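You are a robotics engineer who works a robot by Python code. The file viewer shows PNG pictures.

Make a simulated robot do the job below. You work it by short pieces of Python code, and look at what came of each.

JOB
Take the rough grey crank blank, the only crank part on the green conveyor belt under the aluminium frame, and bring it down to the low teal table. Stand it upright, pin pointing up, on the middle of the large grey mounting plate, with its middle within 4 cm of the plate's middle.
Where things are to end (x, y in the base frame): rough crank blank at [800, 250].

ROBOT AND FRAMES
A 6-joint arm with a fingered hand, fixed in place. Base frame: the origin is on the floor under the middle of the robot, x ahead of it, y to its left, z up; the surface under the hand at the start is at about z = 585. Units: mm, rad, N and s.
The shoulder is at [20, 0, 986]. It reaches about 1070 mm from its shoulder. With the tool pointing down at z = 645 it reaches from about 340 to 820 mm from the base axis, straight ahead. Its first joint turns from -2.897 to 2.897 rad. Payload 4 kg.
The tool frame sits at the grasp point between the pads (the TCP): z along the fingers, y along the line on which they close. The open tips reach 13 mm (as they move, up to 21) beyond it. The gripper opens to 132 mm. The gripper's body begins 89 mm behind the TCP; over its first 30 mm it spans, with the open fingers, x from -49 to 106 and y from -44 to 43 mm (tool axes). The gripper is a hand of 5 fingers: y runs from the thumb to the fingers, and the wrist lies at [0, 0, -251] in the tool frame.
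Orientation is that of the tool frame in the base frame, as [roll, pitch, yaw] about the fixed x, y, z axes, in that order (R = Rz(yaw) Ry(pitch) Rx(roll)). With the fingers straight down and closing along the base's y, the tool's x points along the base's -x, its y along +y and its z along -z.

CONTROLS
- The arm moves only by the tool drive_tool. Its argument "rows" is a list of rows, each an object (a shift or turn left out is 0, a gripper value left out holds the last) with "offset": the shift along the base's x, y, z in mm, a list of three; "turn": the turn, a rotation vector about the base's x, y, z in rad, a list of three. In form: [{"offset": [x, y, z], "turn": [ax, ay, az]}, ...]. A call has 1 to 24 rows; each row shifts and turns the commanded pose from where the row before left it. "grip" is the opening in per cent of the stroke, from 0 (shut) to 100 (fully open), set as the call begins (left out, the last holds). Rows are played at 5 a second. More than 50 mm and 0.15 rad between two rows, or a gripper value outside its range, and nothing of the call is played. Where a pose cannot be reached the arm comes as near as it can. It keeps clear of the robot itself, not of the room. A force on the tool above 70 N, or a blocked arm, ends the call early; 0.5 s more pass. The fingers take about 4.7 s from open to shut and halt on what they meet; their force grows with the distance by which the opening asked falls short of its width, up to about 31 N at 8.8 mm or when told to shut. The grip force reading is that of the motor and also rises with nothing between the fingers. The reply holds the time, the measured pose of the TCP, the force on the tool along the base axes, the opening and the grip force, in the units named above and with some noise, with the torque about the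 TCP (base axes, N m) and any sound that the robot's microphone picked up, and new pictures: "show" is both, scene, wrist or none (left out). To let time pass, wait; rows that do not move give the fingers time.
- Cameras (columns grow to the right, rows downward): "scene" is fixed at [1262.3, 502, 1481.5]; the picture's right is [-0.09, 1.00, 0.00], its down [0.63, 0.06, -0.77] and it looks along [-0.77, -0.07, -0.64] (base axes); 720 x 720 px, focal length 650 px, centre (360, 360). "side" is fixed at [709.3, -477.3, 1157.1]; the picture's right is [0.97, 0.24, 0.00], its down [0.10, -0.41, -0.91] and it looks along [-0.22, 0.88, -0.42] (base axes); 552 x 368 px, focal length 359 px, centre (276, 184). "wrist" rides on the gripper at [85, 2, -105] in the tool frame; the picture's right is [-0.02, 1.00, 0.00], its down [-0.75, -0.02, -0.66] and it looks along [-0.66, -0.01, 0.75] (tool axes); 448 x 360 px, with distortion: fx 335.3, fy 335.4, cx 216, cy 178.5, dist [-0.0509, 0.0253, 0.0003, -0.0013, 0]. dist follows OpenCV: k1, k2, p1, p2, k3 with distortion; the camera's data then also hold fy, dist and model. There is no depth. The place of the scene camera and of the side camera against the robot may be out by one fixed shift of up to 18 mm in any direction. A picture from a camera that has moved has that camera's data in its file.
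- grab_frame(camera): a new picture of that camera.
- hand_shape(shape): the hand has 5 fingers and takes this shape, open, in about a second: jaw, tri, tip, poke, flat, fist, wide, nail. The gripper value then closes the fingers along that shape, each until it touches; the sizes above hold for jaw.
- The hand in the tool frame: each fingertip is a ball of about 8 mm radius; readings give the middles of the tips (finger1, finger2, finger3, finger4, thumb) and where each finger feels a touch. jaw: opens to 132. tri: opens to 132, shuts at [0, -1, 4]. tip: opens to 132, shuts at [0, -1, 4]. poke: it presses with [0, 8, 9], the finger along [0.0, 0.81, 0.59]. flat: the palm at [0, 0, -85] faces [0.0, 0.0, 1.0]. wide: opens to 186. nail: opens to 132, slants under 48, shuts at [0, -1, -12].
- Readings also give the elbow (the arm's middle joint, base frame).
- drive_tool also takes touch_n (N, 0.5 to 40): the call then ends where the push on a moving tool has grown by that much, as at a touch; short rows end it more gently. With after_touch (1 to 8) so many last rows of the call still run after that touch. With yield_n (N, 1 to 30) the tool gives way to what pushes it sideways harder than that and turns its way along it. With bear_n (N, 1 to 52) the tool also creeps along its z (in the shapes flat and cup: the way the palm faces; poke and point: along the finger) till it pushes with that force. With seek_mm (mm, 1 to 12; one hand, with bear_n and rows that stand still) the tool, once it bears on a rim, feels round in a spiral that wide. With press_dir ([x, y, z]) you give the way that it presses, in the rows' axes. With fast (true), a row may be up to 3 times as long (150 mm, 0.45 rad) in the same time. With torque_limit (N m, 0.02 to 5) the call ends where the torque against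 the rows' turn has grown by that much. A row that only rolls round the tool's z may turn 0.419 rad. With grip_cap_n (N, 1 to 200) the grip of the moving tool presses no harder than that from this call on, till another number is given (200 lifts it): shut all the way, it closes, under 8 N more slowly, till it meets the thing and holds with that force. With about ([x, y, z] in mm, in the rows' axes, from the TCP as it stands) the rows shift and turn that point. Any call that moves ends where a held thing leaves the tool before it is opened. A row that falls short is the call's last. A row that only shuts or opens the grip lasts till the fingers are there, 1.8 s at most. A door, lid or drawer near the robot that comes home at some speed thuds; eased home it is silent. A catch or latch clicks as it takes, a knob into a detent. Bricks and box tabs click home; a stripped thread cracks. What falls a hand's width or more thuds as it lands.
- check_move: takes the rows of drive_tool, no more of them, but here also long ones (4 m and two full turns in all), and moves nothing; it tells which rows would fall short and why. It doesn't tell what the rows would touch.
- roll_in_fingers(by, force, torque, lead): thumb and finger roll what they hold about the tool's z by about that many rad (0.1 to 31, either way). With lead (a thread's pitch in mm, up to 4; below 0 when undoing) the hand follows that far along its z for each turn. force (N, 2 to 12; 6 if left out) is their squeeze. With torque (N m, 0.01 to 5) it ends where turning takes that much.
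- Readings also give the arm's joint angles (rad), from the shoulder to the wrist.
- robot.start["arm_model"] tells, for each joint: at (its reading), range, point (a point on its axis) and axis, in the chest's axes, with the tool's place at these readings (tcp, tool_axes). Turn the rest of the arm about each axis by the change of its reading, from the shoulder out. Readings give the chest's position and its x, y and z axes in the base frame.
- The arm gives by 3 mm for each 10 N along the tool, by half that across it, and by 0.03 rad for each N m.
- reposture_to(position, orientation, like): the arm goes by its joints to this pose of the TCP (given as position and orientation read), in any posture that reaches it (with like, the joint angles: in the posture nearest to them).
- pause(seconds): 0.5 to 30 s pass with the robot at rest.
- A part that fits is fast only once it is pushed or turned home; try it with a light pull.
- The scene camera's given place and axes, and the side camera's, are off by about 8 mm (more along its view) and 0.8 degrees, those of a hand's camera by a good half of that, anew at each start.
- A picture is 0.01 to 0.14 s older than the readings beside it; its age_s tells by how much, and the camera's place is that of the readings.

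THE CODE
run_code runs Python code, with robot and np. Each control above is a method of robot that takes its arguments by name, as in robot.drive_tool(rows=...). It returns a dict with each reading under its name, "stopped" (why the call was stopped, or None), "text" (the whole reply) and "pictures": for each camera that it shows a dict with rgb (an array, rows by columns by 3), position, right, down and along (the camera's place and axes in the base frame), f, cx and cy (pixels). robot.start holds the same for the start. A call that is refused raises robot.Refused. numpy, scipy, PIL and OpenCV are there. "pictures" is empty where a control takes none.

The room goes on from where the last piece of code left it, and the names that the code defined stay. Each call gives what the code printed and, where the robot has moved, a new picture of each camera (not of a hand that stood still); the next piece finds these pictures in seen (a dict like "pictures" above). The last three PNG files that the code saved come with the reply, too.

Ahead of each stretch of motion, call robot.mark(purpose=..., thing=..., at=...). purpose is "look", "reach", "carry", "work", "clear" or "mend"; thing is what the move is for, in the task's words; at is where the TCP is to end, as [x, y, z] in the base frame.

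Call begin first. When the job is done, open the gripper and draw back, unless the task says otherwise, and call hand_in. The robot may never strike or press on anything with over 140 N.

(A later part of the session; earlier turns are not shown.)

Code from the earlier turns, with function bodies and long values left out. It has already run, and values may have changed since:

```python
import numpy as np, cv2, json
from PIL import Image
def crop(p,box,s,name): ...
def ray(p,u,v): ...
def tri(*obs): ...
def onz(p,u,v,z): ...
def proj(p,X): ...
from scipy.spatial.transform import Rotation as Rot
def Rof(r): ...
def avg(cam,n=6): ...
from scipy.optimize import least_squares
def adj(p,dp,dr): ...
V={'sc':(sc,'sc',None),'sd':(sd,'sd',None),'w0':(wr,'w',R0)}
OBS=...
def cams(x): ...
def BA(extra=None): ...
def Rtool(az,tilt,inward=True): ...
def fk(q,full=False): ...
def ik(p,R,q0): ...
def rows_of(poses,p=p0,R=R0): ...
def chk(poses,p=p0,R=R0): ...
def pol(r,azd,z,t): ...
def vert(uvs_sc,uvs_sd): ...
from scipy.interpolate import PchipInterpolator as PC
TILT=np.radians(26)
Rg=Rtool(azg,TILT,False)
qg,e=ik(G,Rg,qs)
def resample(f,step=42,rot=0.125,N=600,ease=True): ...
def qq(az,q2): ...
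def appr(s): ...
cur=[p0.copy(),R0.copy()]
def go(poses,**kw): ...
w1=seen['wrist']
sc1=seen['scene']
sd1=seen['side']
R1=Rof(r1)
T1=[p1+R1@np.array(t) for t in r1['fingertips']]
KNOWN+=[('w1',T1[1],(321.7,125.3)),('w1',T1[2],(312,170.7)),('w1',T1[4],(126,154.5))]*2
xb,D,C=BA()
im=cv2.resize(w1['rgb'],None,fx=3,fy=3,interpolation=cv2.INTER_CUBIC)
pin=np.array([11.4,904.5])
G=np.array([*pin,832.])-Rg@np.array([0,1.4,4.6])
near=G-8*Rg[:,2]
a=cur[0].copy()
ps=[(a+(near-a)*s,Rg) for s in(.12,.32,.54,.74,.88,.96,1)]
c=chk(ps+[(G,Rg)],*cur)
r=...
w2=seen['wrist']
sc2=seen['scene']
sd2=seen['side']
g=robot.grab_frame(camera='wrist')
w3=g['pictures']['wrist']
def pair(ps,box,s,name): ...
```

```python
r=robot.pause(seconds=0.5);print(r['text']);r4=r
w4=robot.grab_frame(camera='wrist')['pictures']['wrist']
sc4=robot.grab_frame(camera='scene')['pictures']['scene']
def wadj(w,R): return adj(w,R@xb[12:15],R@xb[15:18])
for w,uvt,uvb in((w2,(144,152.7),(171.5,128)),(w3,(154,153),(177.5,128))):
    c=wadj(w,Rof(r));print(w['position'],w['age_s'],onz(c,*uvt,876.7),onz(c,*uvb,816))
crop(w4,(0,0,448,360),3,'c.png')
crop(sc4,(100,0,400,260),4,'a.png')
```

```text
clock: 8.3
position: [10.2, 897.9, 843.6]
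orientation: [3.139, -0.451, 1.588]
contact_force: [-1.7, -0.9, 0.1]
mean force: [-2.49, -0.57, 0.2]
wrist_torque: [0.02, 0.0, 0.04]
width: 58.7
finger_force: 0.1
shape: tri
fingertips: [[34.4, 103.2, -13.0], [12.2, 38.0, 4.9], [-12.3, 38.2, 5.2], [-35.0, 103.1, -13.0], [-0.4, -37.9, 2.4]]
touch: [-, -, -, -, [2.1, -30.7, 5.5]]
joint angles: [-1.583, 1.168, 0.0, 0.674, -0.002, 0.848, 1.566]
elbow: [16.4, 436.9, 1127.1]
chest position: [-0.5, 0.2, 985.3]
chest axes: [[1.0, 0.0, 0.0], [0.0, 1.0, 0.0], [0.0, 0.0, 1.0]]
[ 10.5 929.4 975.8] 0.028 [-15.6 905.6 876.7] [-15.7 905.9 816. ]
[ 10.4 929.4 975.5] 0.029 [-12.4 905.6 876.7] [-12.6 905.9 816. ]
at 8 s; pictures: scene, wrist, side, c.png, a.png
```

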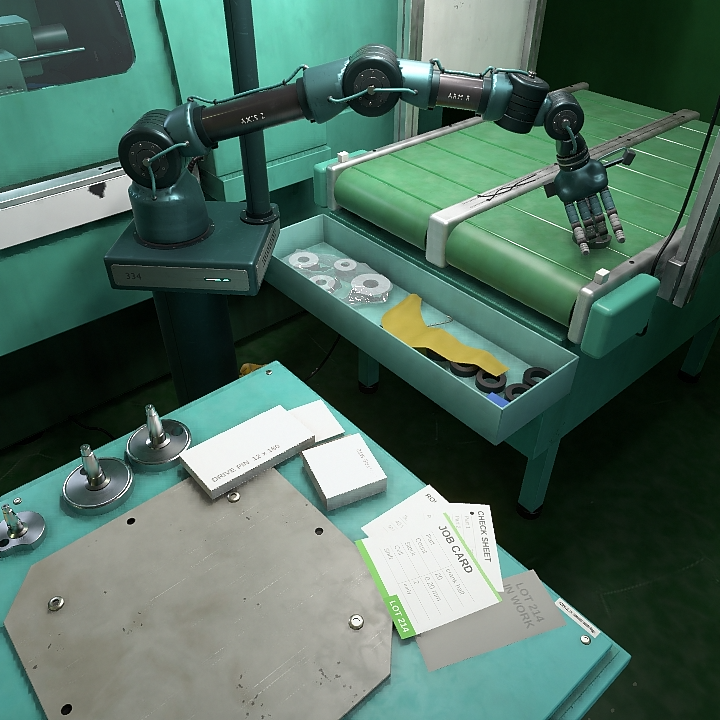

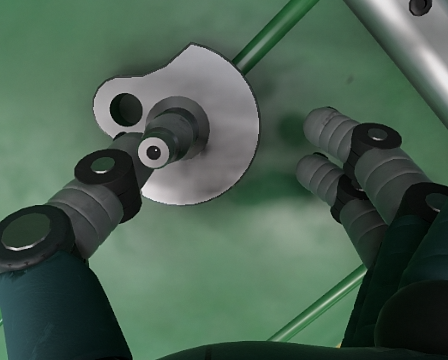

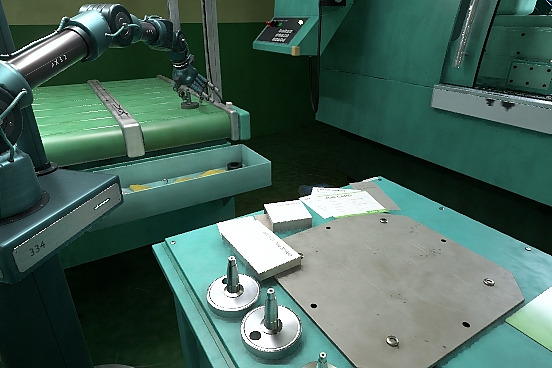

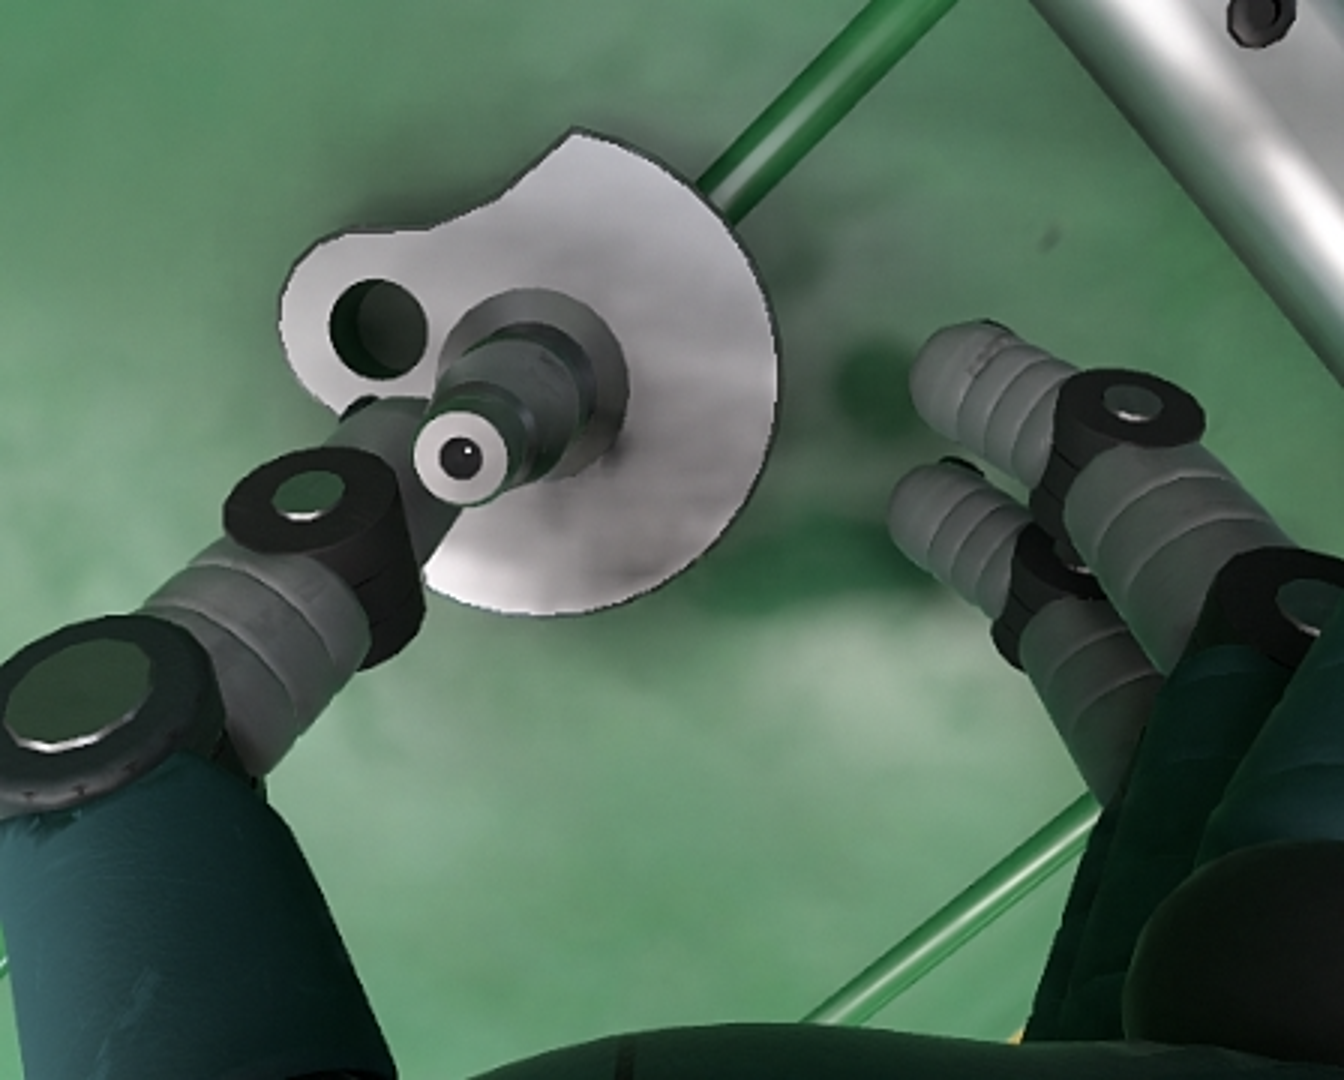

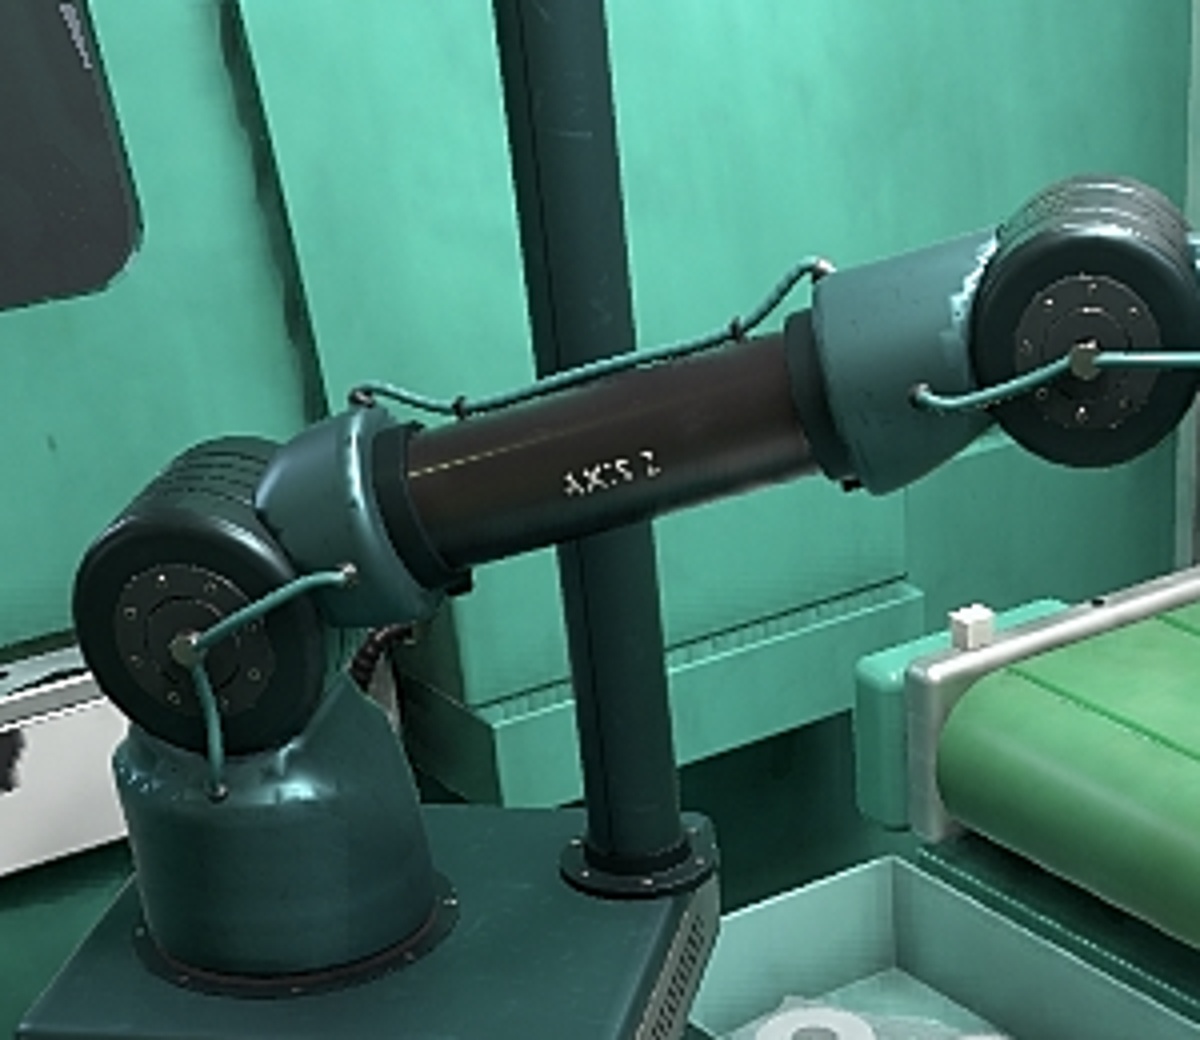

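```python
from scipy.ndimage import map_coordinates
def edge_pts(w,c,r0,r1,angs):
    im=w['rgb'].astype(float)[:,:,2];out=[]
    for a in np.radians(angs):
        rs=np.arange(r0,r1,.1);u=c[0]+rs*np.cos(a);v=c[1]+rs*np.sin(a)
        f=map_coordinates(im,[v-.5,u-.5],order=3);k=np.argmin(np.gradient(f));out.append((u[k],v[k]))
    return out
def onz2(p,u,v,z):
    o,d=ray(p,u,v);return o+d*(z-o[2])/d[2]
def circ(c,pts,z):
    Q=np.array([onz2(c,u,v,z)[:2] for u,v in pts]);A=np.c_[2*Q,np.ones(len(Q))];s=np.linalg.lstsq(A,(Q**2).sum(1),rcond=None)[0]
    return s[:2].round(1),np.sqrt(s[2]+s[0]**2+s[1]**2).round(2)
c1=wadj(w1,R1);c4=wadj(w4,Rof(r4))
e1=edge_pts(w1,(224,54.5),48,60,range(-65,90,5));e4=edge_pts(w4,(178,128),72,90,range(-75,105,5))
for z in(810,813,816,819,822):print(z,circ(c1,e1,z),circ(c4,e4,z))
t1=edge_pts(w1,(225.3,44.4),6,11,range(0,360,15));t4=edge_pts(w4,(153.6,152.8),12,19,range(0,360,15))
for z in(870,874,878,882):print(z,circ(c1,t1,z),circ(c4,t4,z))
print('spot',tri((c1,912/3,65/3),(c4,1050/3,238/3)))
# shoulder of the pin: right silhouette 580/3 at v 385/3
for z in(820,825,830,835,840):print(z,onz(c4,580/3,398/3,z),onz(c4,515/3,337/3,z),onz(c4,598/3,388/3,z),onz(c4,530/3,322/3,z))
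```

```text
810 (array([ 10.4, 904.8]), np.float64(40.47)) (array([-13.8, 905.5]), np.float64(40.2))
813 (array([ 10.4, 904.5]), np.float64(40.02)) (array([-13.4, 905.9]), np.float64(39.48))
816 (array([ 10.4, 904.2]), np.float64(39.57)) (array([-13.1, 906.3]), np.float64(38.75))
819 (array([ 10.3, 904. ]), np.float64(39.11)) (array([-12.7, 906.7]), np.float64(38.03))
822 (array([ 10.3, 903.7]), np.float64(38.66)) (array([-12.3, 907. ]), np.float64(37.31))
870 (array([ 11.4, 905.2]), np.float64(4.88)) (array([-14.7, 905.1]), np.float64(5.08))
874 (array([ 11.3, 904.7]), np.float64(4.79)) (array([-13.9, 905.9]), np.float64(4.89))
878 (array([ 11.3, 904.3]), np.float64(4.7)) (array([-13.1, 906.7]), np.float64(4.7))
882 (array([ 11.2, 903.8]), np.float64(4.6)) (array([-12.3, 907.5]), np.float64(4.51))
spot (array([ 73.4, 929.8, 800. ]), [0.0, 0.0])
820 [ -5.5 904.9 820. ] [-15.3 914.4 820. ] [ -2.6 906.5 820. ] [-12.9 916.6 820. ]
825 [ -5.1 905.6 825. ] [-14.6 914.7 825. ] [ -2.3 907.1 825. ] [-12.3 916.9 825. ]
830 [ -4.7 906.3 830. ] [-13.9 915.1 830. ] [ -2.  907.8 830. ] [-11.7 917.2 830. ]
835 [ -4.3 907.  835. ] [-13.2 915.5 835. ] [ -1.7 908.4 835. ] [-11.1 917.5 835. ]
840 [ -3.9 907.6 840. ] [-12.5 915.9 840. ] [ -1.5 909.  840. ] [-10.5 917.8 840. ]
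at 8 s; pictures: none, as the robot has not moved
```

```python
for z in(830,833,836,839):print(z,proj(C['sc'],[11.4+8.8,904.5-2.9,z]))
pin=np.array([-12.8,906.5])
Rg2=Rot.from_rotvec([0,0,0.2]).as_matrix()@Rg
G=np.array([*pin,831.5])-Rg2@np.array([0,1.0,4.6])+[0,.7,0]
print(G,ik(G,Rg2,qg))
from scipy.spatial.transform import Slerp
def lin(a,b,ss):
    sl=Slerp([0,1],Rot.from_matrix([a[1],b[1]]));return [(np.array(a[0])+(np.array(b[0])-a[0])*s,sl(s).as_matrix()) for s in ss]
ps=lin(cur,(G,Rg2),(.15,.4,.68,.9,1))
c=chk(ps,*cur);print(c)
if c.startswith('every'):
    robot.mark(purpose='mend',thing='rough crank blank',at=G.round().tolist())
    r=go(ps,grip=27)
```

```text
830 [594.3 234.9]
833 [594.6 233.6]
836 [595.  232.3]
839 [595.3 231. ]
[-13.35409237 905.01842185 835.63445261] (array([-1.56792524,  1.22121908,  0.        ,  0.57915164, -0.14919401,  0.89096396,  1.49375812]), np.float64(9.361796649065418e-14))
every row is in reach
clock: 9.8
position: [-12.0, 905.6, 836.1]
orientation: [3.137, -0.454, 1.785]
contact_force: [-0.1, 0.6, -0.3]
wrist_torque: [0.0, -0.03, -0.01]
width: 37.3
finger_force: 0.1
shape: tri
fingertips: [[35.1, 102.1, -11.6], [11.3, 26.2, 4.8], [-11.6, 25.6, 5.0], [-35.2, 102.6, -12.3], [0.1, -28.7, 3.0]]
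joint angles: [-1.569, 1.225, 0.0, 0.569, -0.145, 0.899, 1.489]
elbow: [18.3, 441.8, 1102.1]
joints allow a turn about the tool's z of: [1.396, -4.363]
chest position: [-0.5, 0.2, 985.3]
chest axes: [[1.0, -0.0001, 0.0], [0.0001, 1.0, 0.0], [0.0, 0.0, 1.0]]
at 10 s; pictures: scene, wrist, side
```

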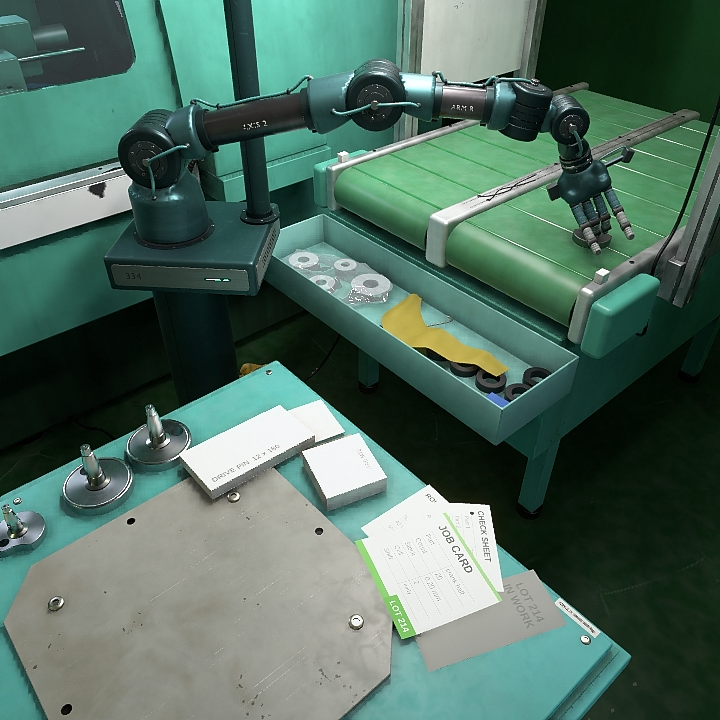

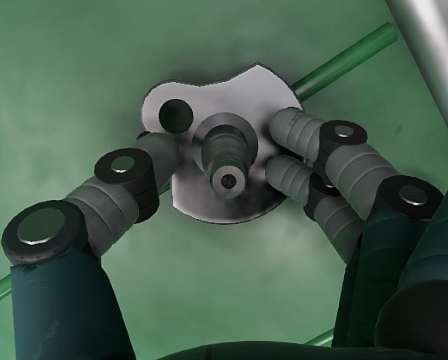

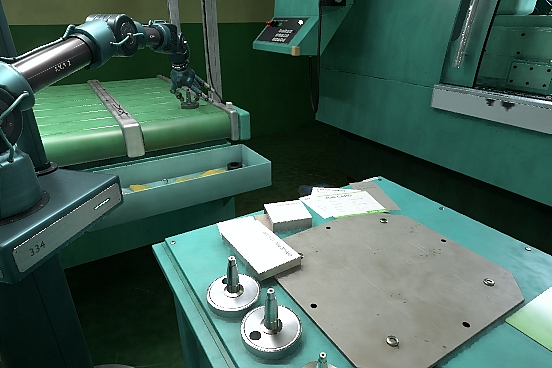

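```python
w5=seen['wrist'];r5=r;c5=wadj(w5,Rof(r))
a=onz(c5,229,182.5,878);b=onz(c5,225.5,142.5,816);print(a,b)
m=b+(a-b)*(16/62);loc=Rof(r).T@(m-np.array(r['position']));print('pin in tool',loc)
if abs(loc[0])<2.5 and abs(loc[1]-1)<2.5:
    robot.mark(purpose='reach',thing='rough crank blank',at=G.round().tolist())
    r=go([tuple(cur)]*4,grip=0,show='wrist')
    crop(r['pictures']['wrist'],(100,30,360,260),4,'c.png')
```

```text
[-11.7 905.5 878. ] [-11.8 907.1 816. ]
pin in tool [-0.88660277  0.43275935  4.1315158 ]
clock: 12.8
position: [-12.1, 905.5, 835.9]
orientation: [3.134, -0.45, 1.787]
contact_force: [0.9, 0.3, -0.2]
mean force: [0.09, 0.15, 0.02]
wrist_torque: [-0.05, -0.15, -0.01]
width: 11.8
finger_force: 30.7
shape: tri
fingertips: [[35.5, 84.9, 0.8], [11.9, 10.1, 4.6], [-12.5, 11.5, 3.3], [-34.7, 83.7, 1.3], [-0.1, -15.9, 2.1]]
touch: [-, [8.2, 5.7, 3.6], [-7.3, 8.4, 10.5], -, [0.4, -9.6, 3.1]]
joint angles: [-1.571, 1.225, 0.0, 0.567, -0.14, 0.901, 1.484]
elbow: [19.7, 440.6, 1099.8]
joints allow a turn about the tool's z of: [1.396, -4.363]
chest position: [-0.5, 0.2, 985.3]
chest axes: [[1.0, 0.0, 0.0], [0.0, 1.0, 0.0], [0.0, 0.0, 1.0]]
at 13 s; pictures: scene, wrist, side, c.png
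```

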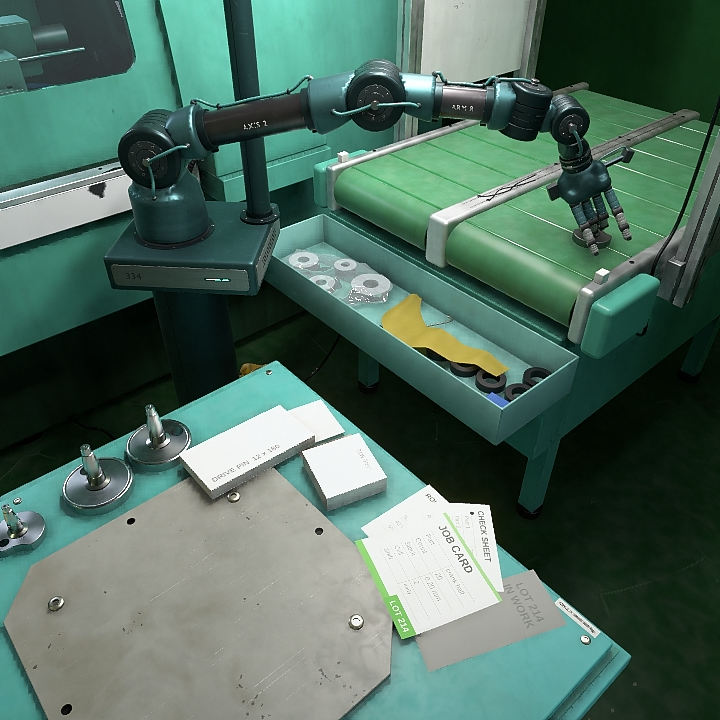

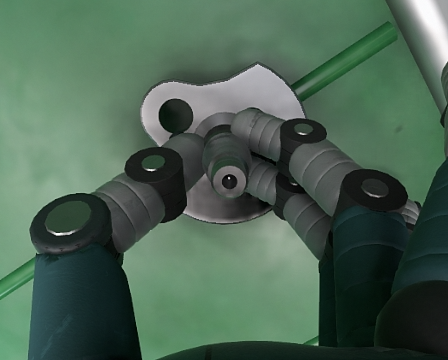

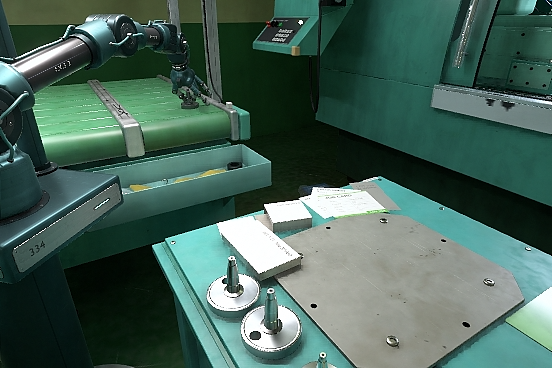

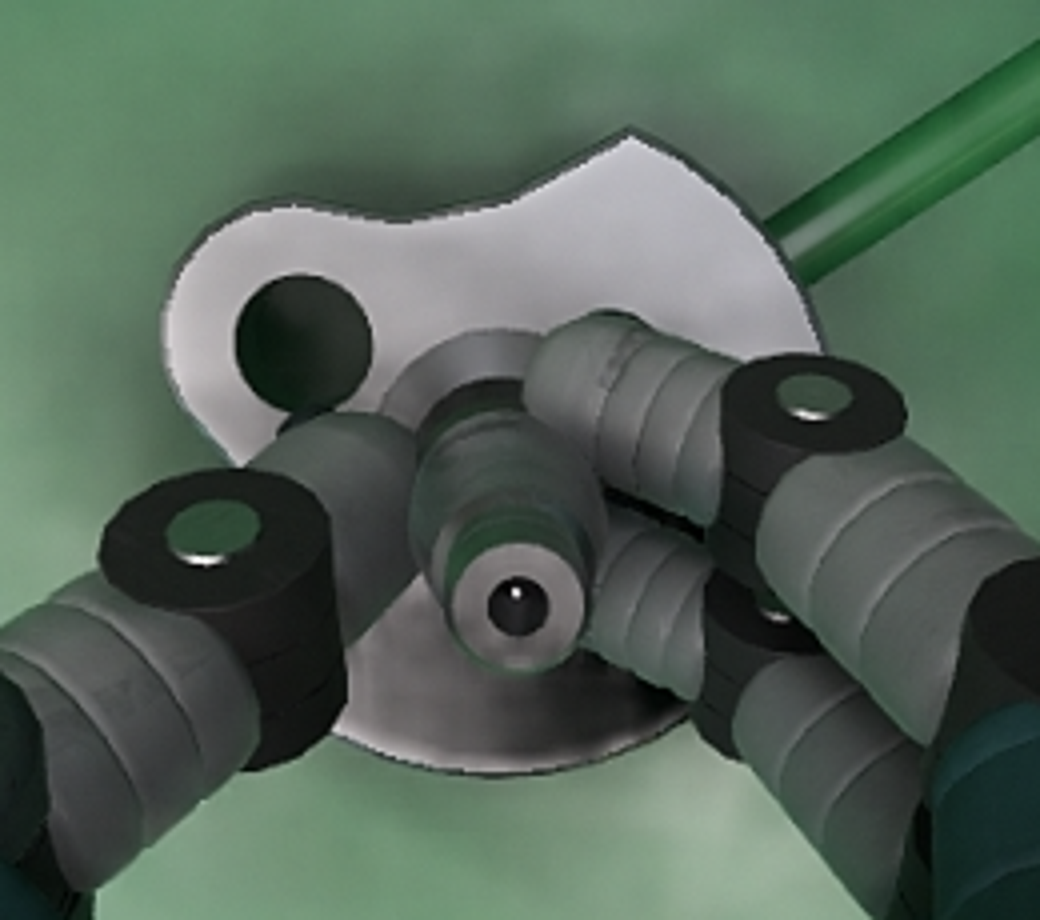

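```python
w6=seen['wrist'];r6=r
L=G+[6,-16,65]
ps=[(G+np.array(o),Rg2) for o in([0,0,3],[0,0,9],[0,-1,18],[1,-4,30],[2,-8,43],[4,-12,55],[5.5,-15,62],[6,-16,65])]
c=chk(ps,*cur);print(c)
if c.startswith('every'):
    robot.mark(purpose='carry',thing='rough crank blank',at=[798,250,651])
    r=go(ps,show='both')
    pair([w6,r['pictures']['wrist']],(100,30,360,260),3,'c.png')
    crop(r['pictures']['scene'],(520,120,660,280),6,'a.png')
```

```text
every row is in reach
clock: 14.8
position: [-5.9, 889.3, 900.3]
orientation: [3.14, -0.453, 1.787]
contact_force: [0.3, 0.4, -5.4]
wrist_torque: [0.0, 0.01, 0.0]
width: 11.9
finger_force: 31.0
shape: tri
fingertips: [[34.7, 77.9, 3.4], [11.8, 10.7, 5.0], [-12.0, 10.5, 4.1], [-34.4, 78.0, 2.7], [0.3, -15.3, 0.8]]
touch: [-, [7.9, 8.0, 2.8], [-7.0, 6.4, 9.0], -, [0.9, -8.8, 3.7]]
joint angles: [-1.559, 1.101, 0.0, 0.658, -0.159, 0.93, 1.496]
elbow: [24.5, 423.2, 1154.6]
joints allow a turn about the tool's z of: [1.396, -4.363]
chest position: [-0.5, 0.3, 985.3]
chest axes: [[1.0, 0.0, 0.0], [0.0, 1.0, -0.0001], [0.0, 0.0001, 1.0]]
at 15 s; pictures: scene, wrist, side, c.png, a.png
```

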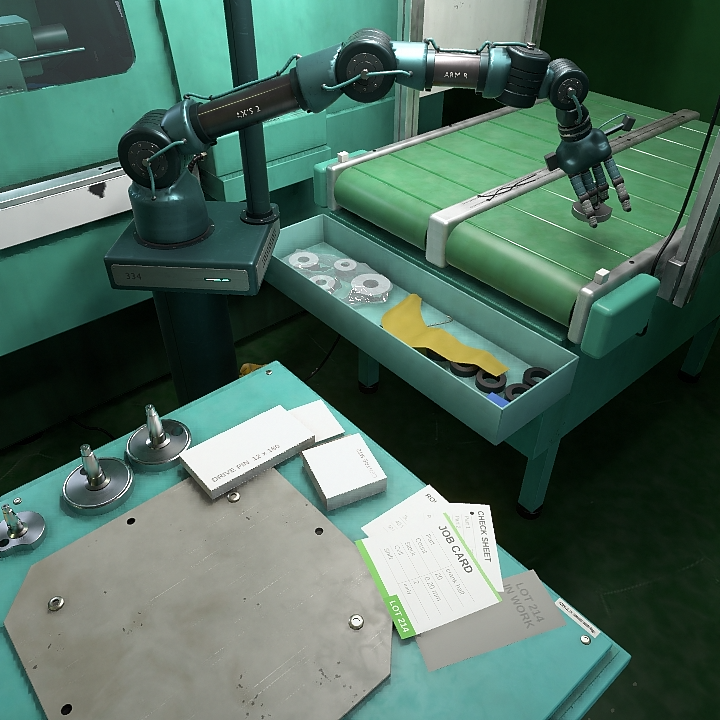

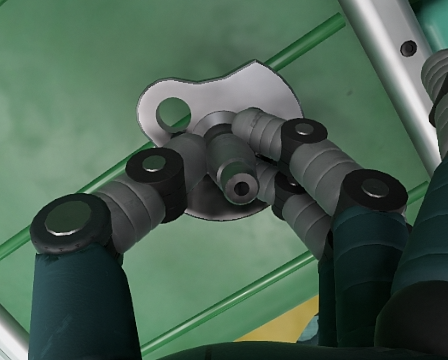

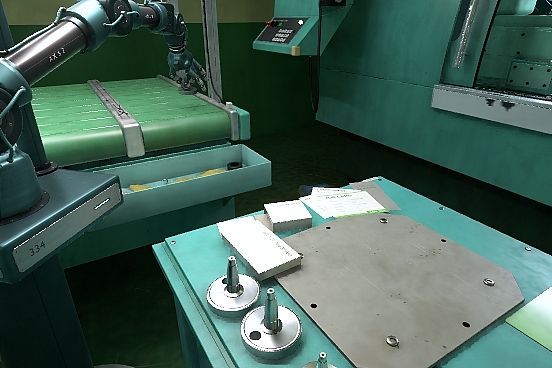

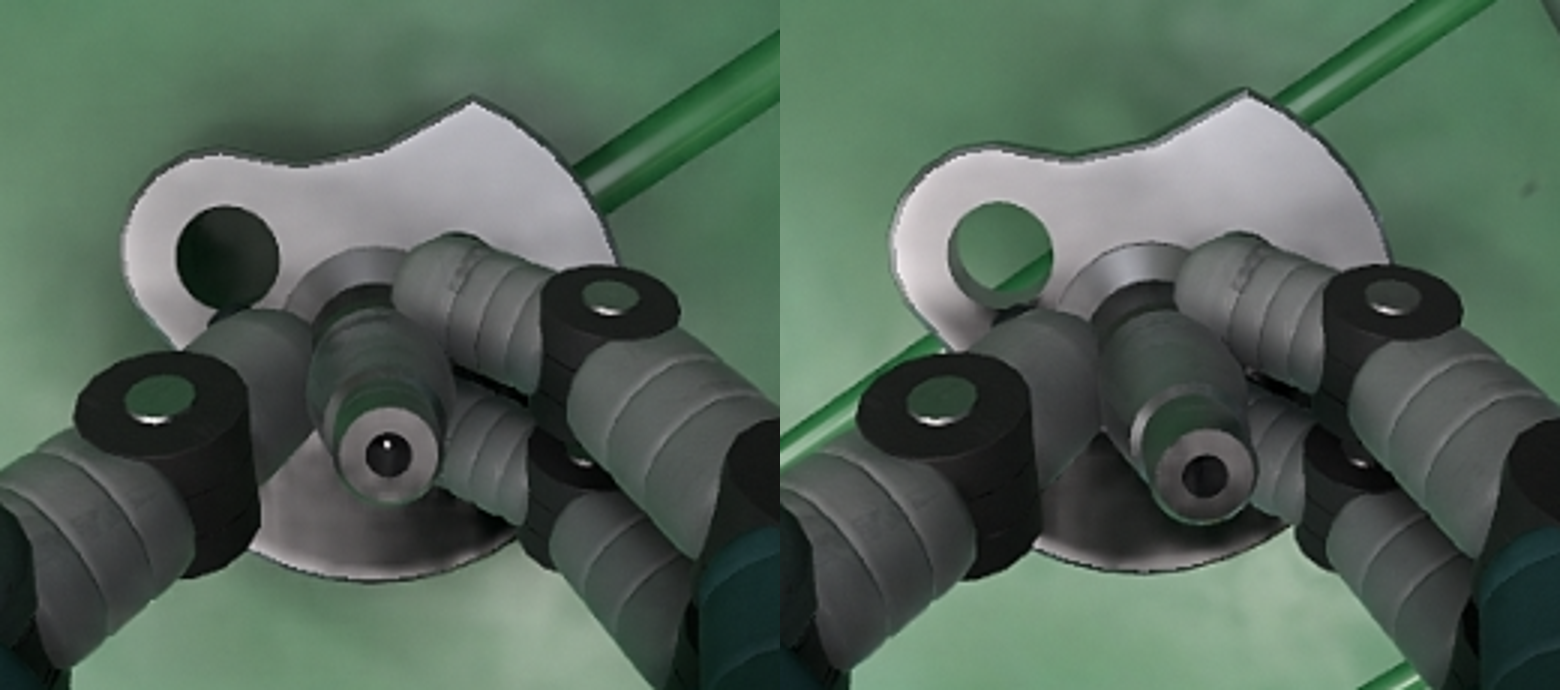

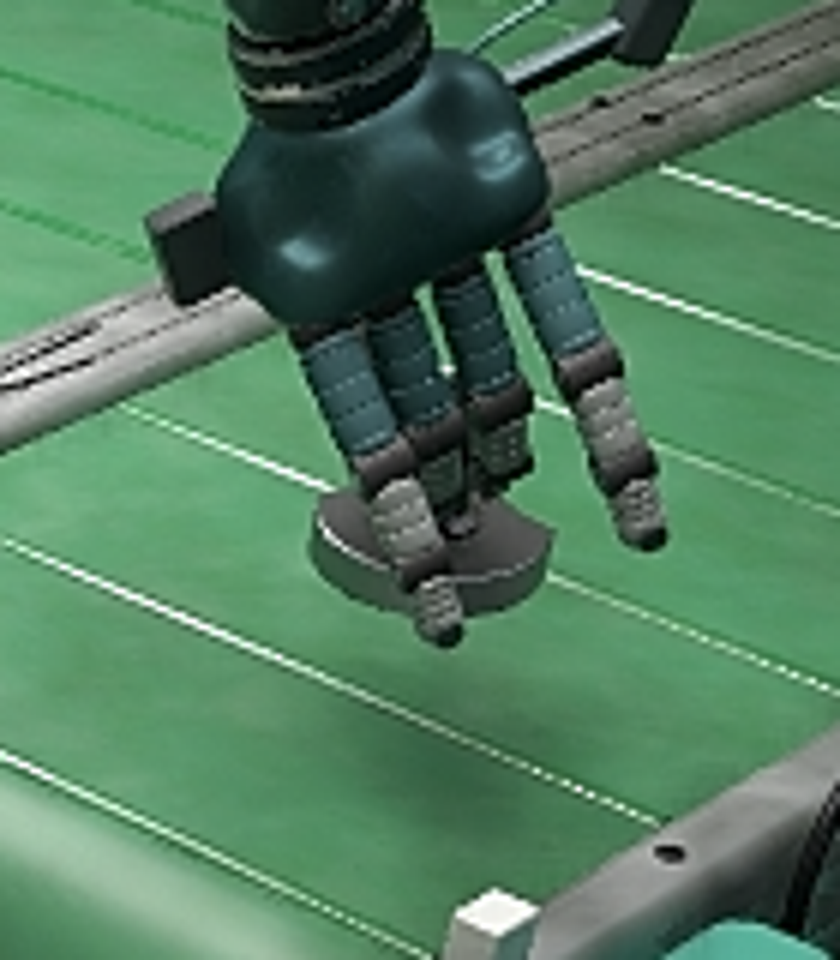

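```python
w7=seen['wrist'];r7=r
# model of the blank (origin: pin axis at its underside) from the picture taken while it stood on the belt
c6=wadj(w6,Rof(r6))
f6={'tip':(100+387/3,30+455/3,878),'hole':(100+228/3,30+257/3,816),'corner':(100+473/3,30+101/3,816),'lobe':(100+126/3,30+255/3,816),'rim':(100+373/3,30+577/3,816)}
W={k:onz2(c6,*v) for k,v in f6.items()};org=np.array([*W['tip'][:2],800.]);M={k:v-org for k,v in W.items()}
grip_o=np.array(r6['position'])+Rof(r6)@[0,0,4.]-org
def fitblank(w,r,uv):
    R=Rof(r);c=wadj(w,R);tp=np.array(r['position'])+R@[0,0,4.];Rb0=R@Rof(r6).T
    def f(x):
        Rb=Rot.from_rotvec(x[:3]).as_matrix()@Rb0;o=tp+x[3:]-Rb@grip_o
        return np.r_[np.concatenate([np.cross(ray(c,*uv[k])[1],o+Rb@M[k]-c['position'])/.3 for k in uv]),x[3:]/1.0]
    s=least_squares(f,np.zeros(6));Rb=Rot.from_rotvec(s.x[:3]).as_matrix()@Rb0
    return Rb,tp+s.x[3:]-Rb@grip_o,s.cost,s.x[3:]
uv7={'tip':(100+424/3,30+477/3),'hole':(100+221/3,30+253/3),'corner':(100+466/3,30+94/3),'lobe':(100+115/3,30+250/3),'rim':(100+366/3,30+569/3)}
Rb,ob,cost,dx=fitblank(w7,r7,uv7);print(Rb[:,2],ob,cost,dx)
def level(R,axis_tool):
    a=R@axis_tool;v=np.cross(a,[0,0,1]);return Rot.from_rotvec(v/np.linalg.norm(v)*np.arcsin(np.linalg.norm(v))).as_matrix()@R
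ax=Rof(r7).T@Rb[:,2]
Rp=level(Rtool(np.radians(22),TILT,False),ax)
E=np.array([775,266,730.])
st=np.array([13,27,39]+[47.5]*18+[39,26,11]);ss=np.cumsum(st)/st.sum()
uu=np.linspace(0,1,400);zz=PC([0,.25,.4,1],[900.6,900,880,730])(uu)
pts=np.c_[cur[0][:2]+np.outer(uu,E[:2]-cur[0][:2]),zz];cl=np.r_[0,np.cumsum(np.linalg.norm(np.diff(pts,axis=0),axis=1))]
us=np.interp(ss,cl/cl[-1],uu);us[-1]=1
ps=[(np.array([np.interp(u,uu,pts[:,i]) for i in range(3)]),R) for u,(_,R) in zip(us,lin(cur,(E,Rp),us))]
rows=rows_of(ps,*cur);mx=max(np.linalg.norm(x['offset']) for x in rows);print(cl[-1],mx)
c=chk(ps,*cur);c2=chk(ps[1::2]+[(np.array([798,250,645]),Rp)],*cur);print(c,c2)
if c.startswith('every') and c2.startswith('every') and mx<50 and Rb[2,2]>.985:
    robot.mark(purpose='carry',thing='rough crank blank',at=[798,250,651])
    r=go(ps,show='both')
    pair([w7,r['pictures']['wrist']],(100,30,360,260),3,'c.png')
```

```text
[ 0.08755062 -0.03331809  0.99560273] [-10.06519962 890.57822996 865.05843465] 1.604638073731364 [-0.86334963  0.45973859  0.56794928]
1020.8301129130128 48.00933517953692
every row is in reach every row is in reach
clock: 20.0
position: [774.3, 265.1, 730.4]
orientation: [3.055, -0.398, 0.427]
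contact_force: [0.7, -0.4, -5.4]
wrist_torque: [0.03, 0.01, -0.01]
width: 11.7
finger_force: 31.2
shape: tri
fingertips: [[34.7, 77.9, 3.4], [11.9, 10.6, 5.0], [-11.6, 9.8, 4.4], [-34.4, 78.0, 2.7], [0.3, -15.3, 0.8]]
touch: [-, [9.0, 7.9, 2.9], [-6.8, 7.4, 8.4], -, [0.9, -10.2, 3.2]]
joint angles: [-0.365, 1.049, 0.0, 1.281, 0.068, 0.408, 1.487]
elbow: [407.9, 147.1, 1177.1]
joints allow a turn about the tool's z of: [1.396, -4.363]
chest position: [-0.4, 0.2, 985.3]
chest axes: [[1.0, -0.0001, -0.0001], [0.0001, 1.0, 0.0], [0.0001, 0.0, 1.0]]
at 20 s; pictures: scene, wrist, side, c.png
```

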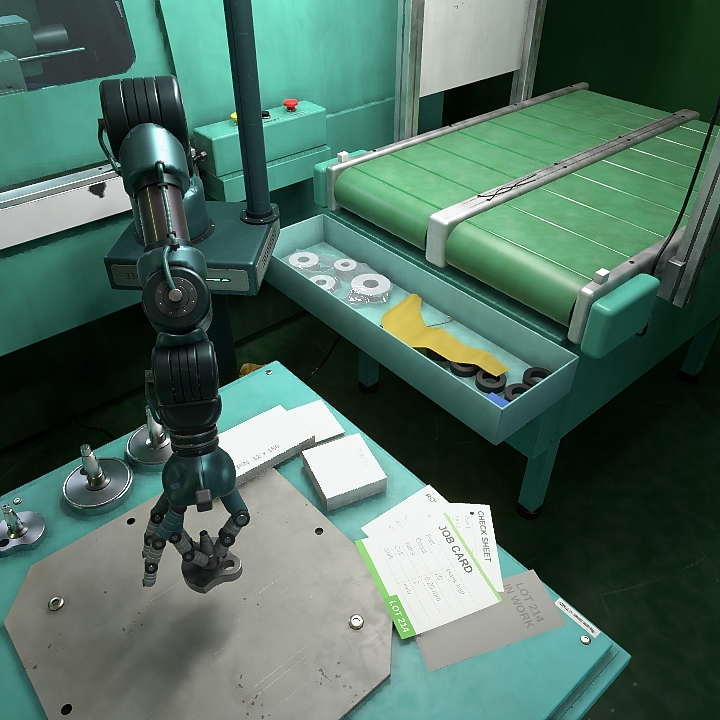

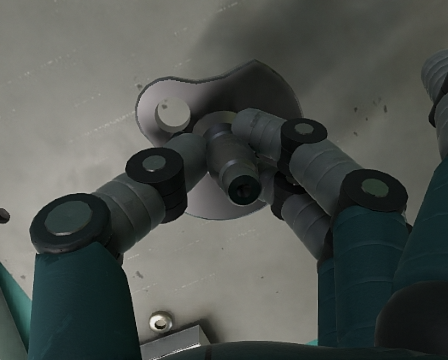

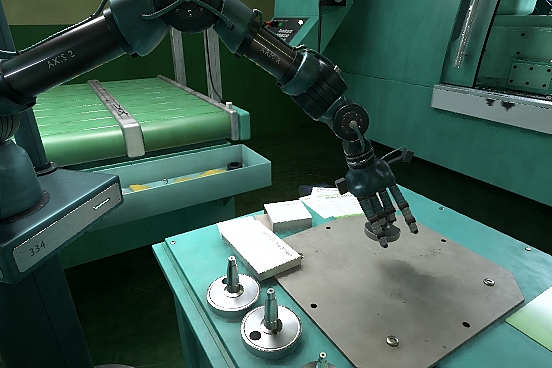

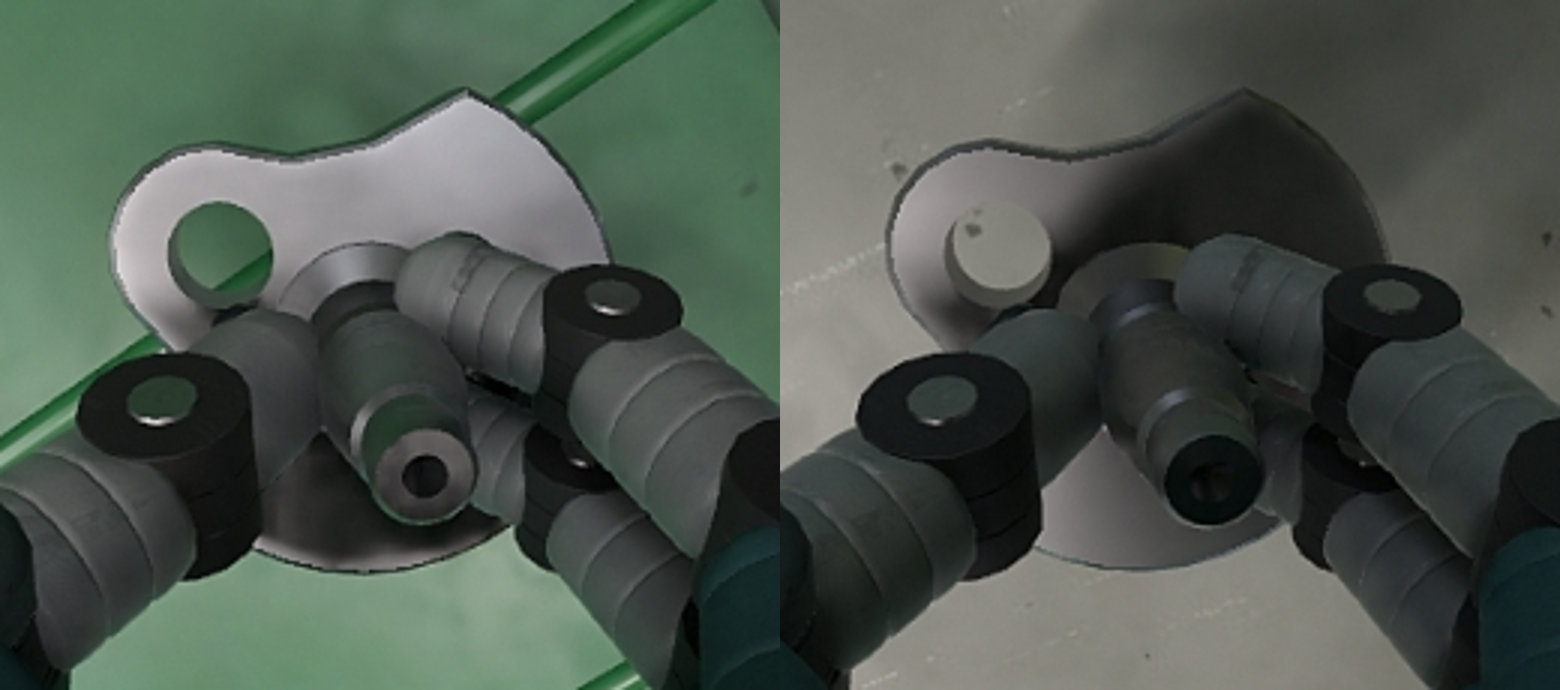

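```python
w8=seen['wrist'];r8=r
uv8={'tip':(100+432/3,30+481/3),'hole':(100+219/3,30+253/3),'corner':(100+464/3,30+94/3),'lobe':(100+112/3,30+249/3),'rim':(100+364/3,30+567/3)}
Rb,ob,cost,dx=fitblank(w8,r8,uv8);print(Rb[:,2],ob,cost,dx)
R8=Rof(r8);Rp=level(R8,R8.T@Rb[:,2]);ot=R8.T@(ob-np.array(r8['position']))
PL=np.array([800,249,615.])-Rp@ot;print(PL)
A=PL+[0,0,11];a=cur[0].copy()
Rs=[R for _,R in lin(cur,(A,Rp),(.2,.45,.7,.9,1,1))]
ps=[(np.r_[a[:2]+(A-a)[:2]*s,a[2]+(A-a)[2]*t],R) for s,t,R in zip((.2,.5,.78,.94,1,1),(.1,.3,.56,.79,.93,1),Rs)]
robot.mark(purpose='carry',thing='rough crank blank',at=PL.round().tolist())
r=go(ps)
if not r['stopped'] and r['contact_force'][2]<-4:
    r=go([(A-[0,0,2.5*i],Rp) for i in range(1,9)],touch_n=4,show='both')
    pair([w8,r['pictures']['wrist']],(100,30,360,260),3,'c.png')
    crop(r['pictures']['side'],(340,190,460,310),8,'b.png')
    crop(r['pictures']['scene'],(140,510,280,650),7,'a.png')
```

```text
[-0.00148729 -0.02105503  0.99977721] [775.78524969 264.86100699 694.40254557] 3.434172586840316 [ 1.84497011 -0.99593185 -0.02466749]
[798.56828701 249.99689066 650.98661163]
clock: 21.7
position: [798.8, 248.9, 663.5]
orientation: [3.038, -0.391, 0.435]
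contact_force: [-0.3, 0.1, -5.6]
wrist_torque: [0.02, 0.04, -0.01]
width: 11.7
finger_force: 31.1
shape: tri
fingertips: [[34.7, 77.9, 3.4], [11.9, 10.6, 5.0], [-11.6, 9.8, 4.4], [-34.4, 78.0, 2.7], [0.3, -15.3, 0.8]]
touch: [-, [7.8, 6.7, 3.3], [-7.7, 7.0, 7.7], -, [0.1, -9.1, 2.9]]
joint angles: [-0.339, 1.192, 0.0, 1.155, 0.073, 0.394, 1.454]
elbow: [433.7, 145.2, 1118.8]
joints allow a turn about the tool's z of: [1.571, -4.363]
chest position: [-0.4, 0.2, 985.3]
chest axes: [[1.0, 0.0, -0.0001], [0.0, 1.0, 0.0], [0.0001, 0.0, 1.0]]
clock: 23.9
position: [799.8, 249.7, 646.3]
orientation: [3.038, -0.389, 0.435]
contact_force: [-0.1, -1.1, -5.5]
wrist_torque: [0.01, 0.03, -0.02]
width: 11.8
finger_force: 30.8
shape: tri
fingertips: [[34.7, 77.9, 3.4], [11.9, 10.6, 5.0], [-12.0, 10.7, 3.9], [-34.4, 78.0, 2.7], [0.3, -15.3, 0.8]]
touch: [-, [9.0, 7.1, 3.0], [-7.6, 7.0, 8.1], -, [1.3, -8.7, 2.7]]
joint angles: [-0.339, 1.222, 0.0, 1.14, 0.073, 0.382, 1.454]
elbow: [434.7, 144.4, 1102.6]
joints allow a turn about the tool's z of: [1.571, -4.363]
chest position: [-0.4, 0.2, 985.3]
chest axes: [[1.0, 0.0, -0.0001], [0.0, 1.0, 0.0], [0.0001, 0.0, 1.0]]
stopped in row 8: the force on the tool changed by as much as was asked; the commanded pose now lies on the row's line, as far along as the tool got
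Traceback (most recent call last):
  File "code21", line 15, in <module>
    crop(r['pictures']['side'],(340,190,460,310),8,'b.png')
         ~~~~~~~~~~~~~^^^^^^^^
KeyError: 'side'
at 24 s; pictures: scene, wrist, side, c.png
```

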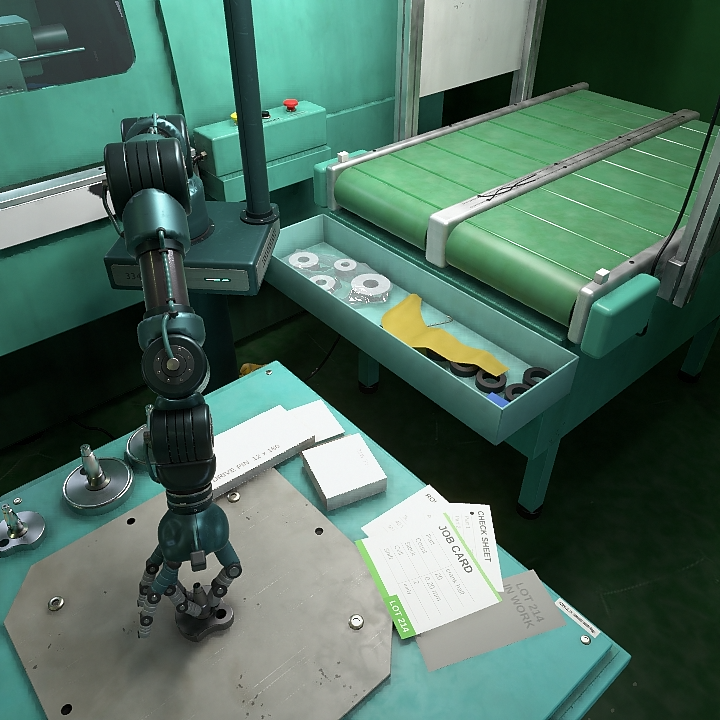

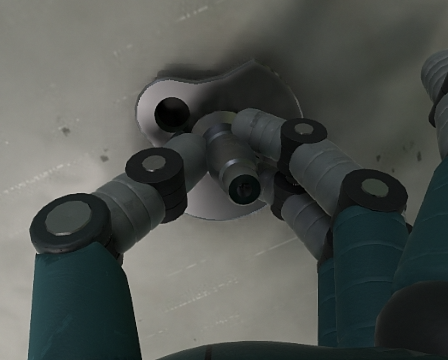

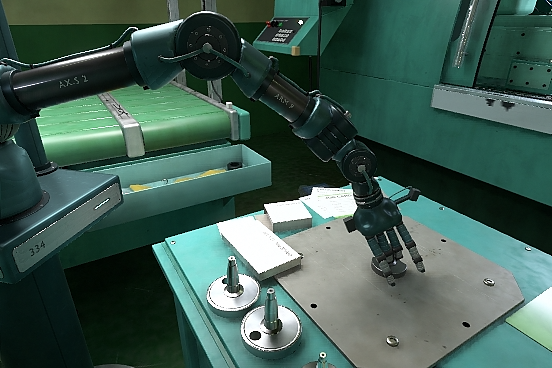

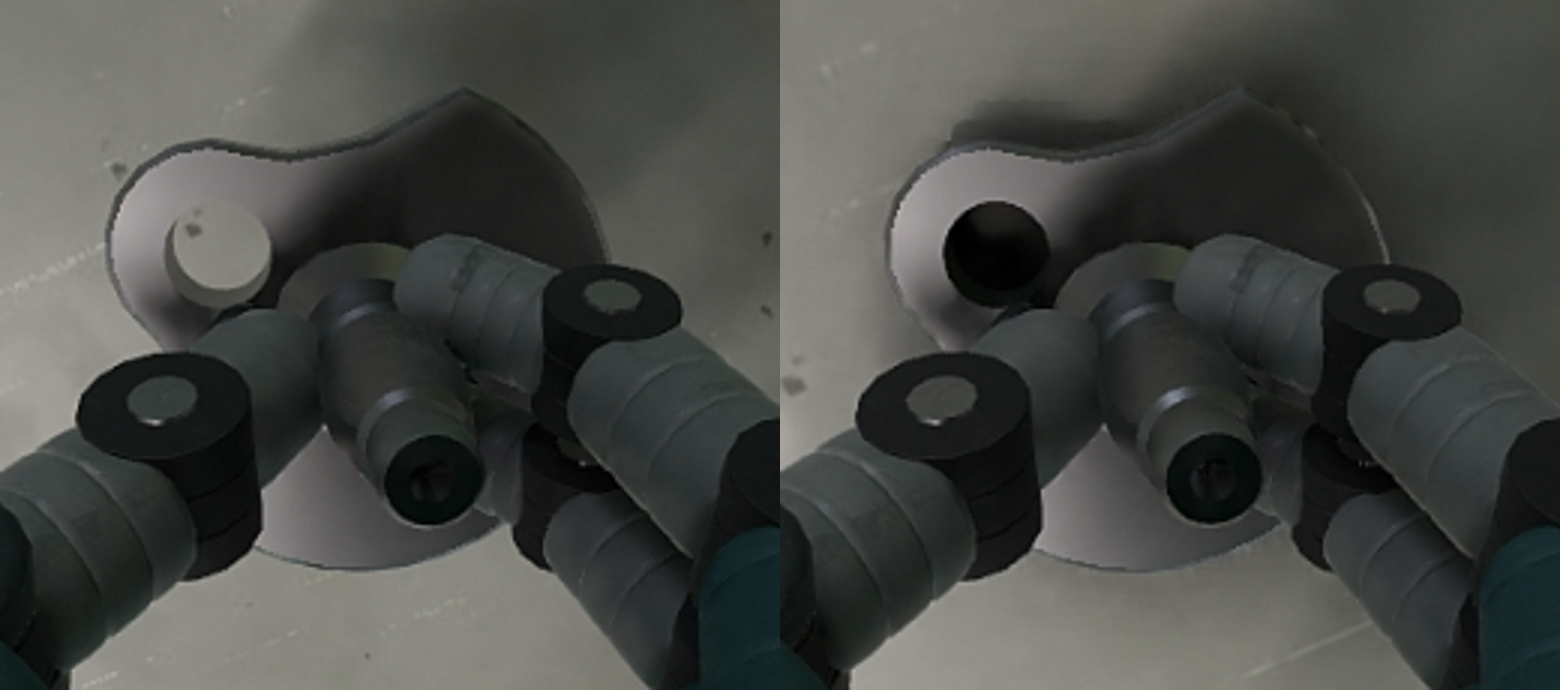

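```python
a,R=cur[0].copy(),cur[1]
robot.mark(purpose='carry',thing='rough crank blank',at=(a-[0,0,2.2]).round().tolist())
r=go([(a-[0,0,1.2],R),(a-[0,0,2.2],R),(a-[0,0,2.2],R),(a-[0,0,2.2],R)],show='both')
crop(robot.grab_frame(camera='side')['pictures']['side'],(340,190,460,310),8,'b.png')
crop(r['pictures']['scene'],(130,530,270,670),7,'a.png')
```

```text
clock: 24.8
position: [799.3, 249.6, 646.2]
orientation: [3.038, -0.391, 0.435]
contact_force: [1.2, -0.6, -0.5]
mean force: [1.11, -0.22, -1.63]
wrist_torque: [0.02, 0.04, 0.03]
width: 12.3
finger_force: 31.5
shape: tri
fingertips: [[34.7, 77.9, 3.4], [11.9, 10.6, 5.0], [-12.0, 10.7, 3.9], [-34.4, 78.0, 2.7], [0.3, -15.3, 0.8]]
touch: [-, [9.4, 6.5, 2.8], [-6.2, 6.7, 8.9], -, [0.8, -8.8, 3.2]]
joint angles: [-0.339, 1.22, 0.0, 1.143, 0.073, 0.377, 1.454]
elbow: [433.8, 145.8, 1102.9]
joints allow a turn about the tool's z of: [1.571, -4.363]
chest position: [-0.5, 0.2, 985.3]
chest axes: [[1.0, 0.0, 0.0], [0.0, 1.0, 0.0], [0.0, 0.0, 1.0]]
at 25 s; pictures: scene, wrist, side, b.png, a.png
```

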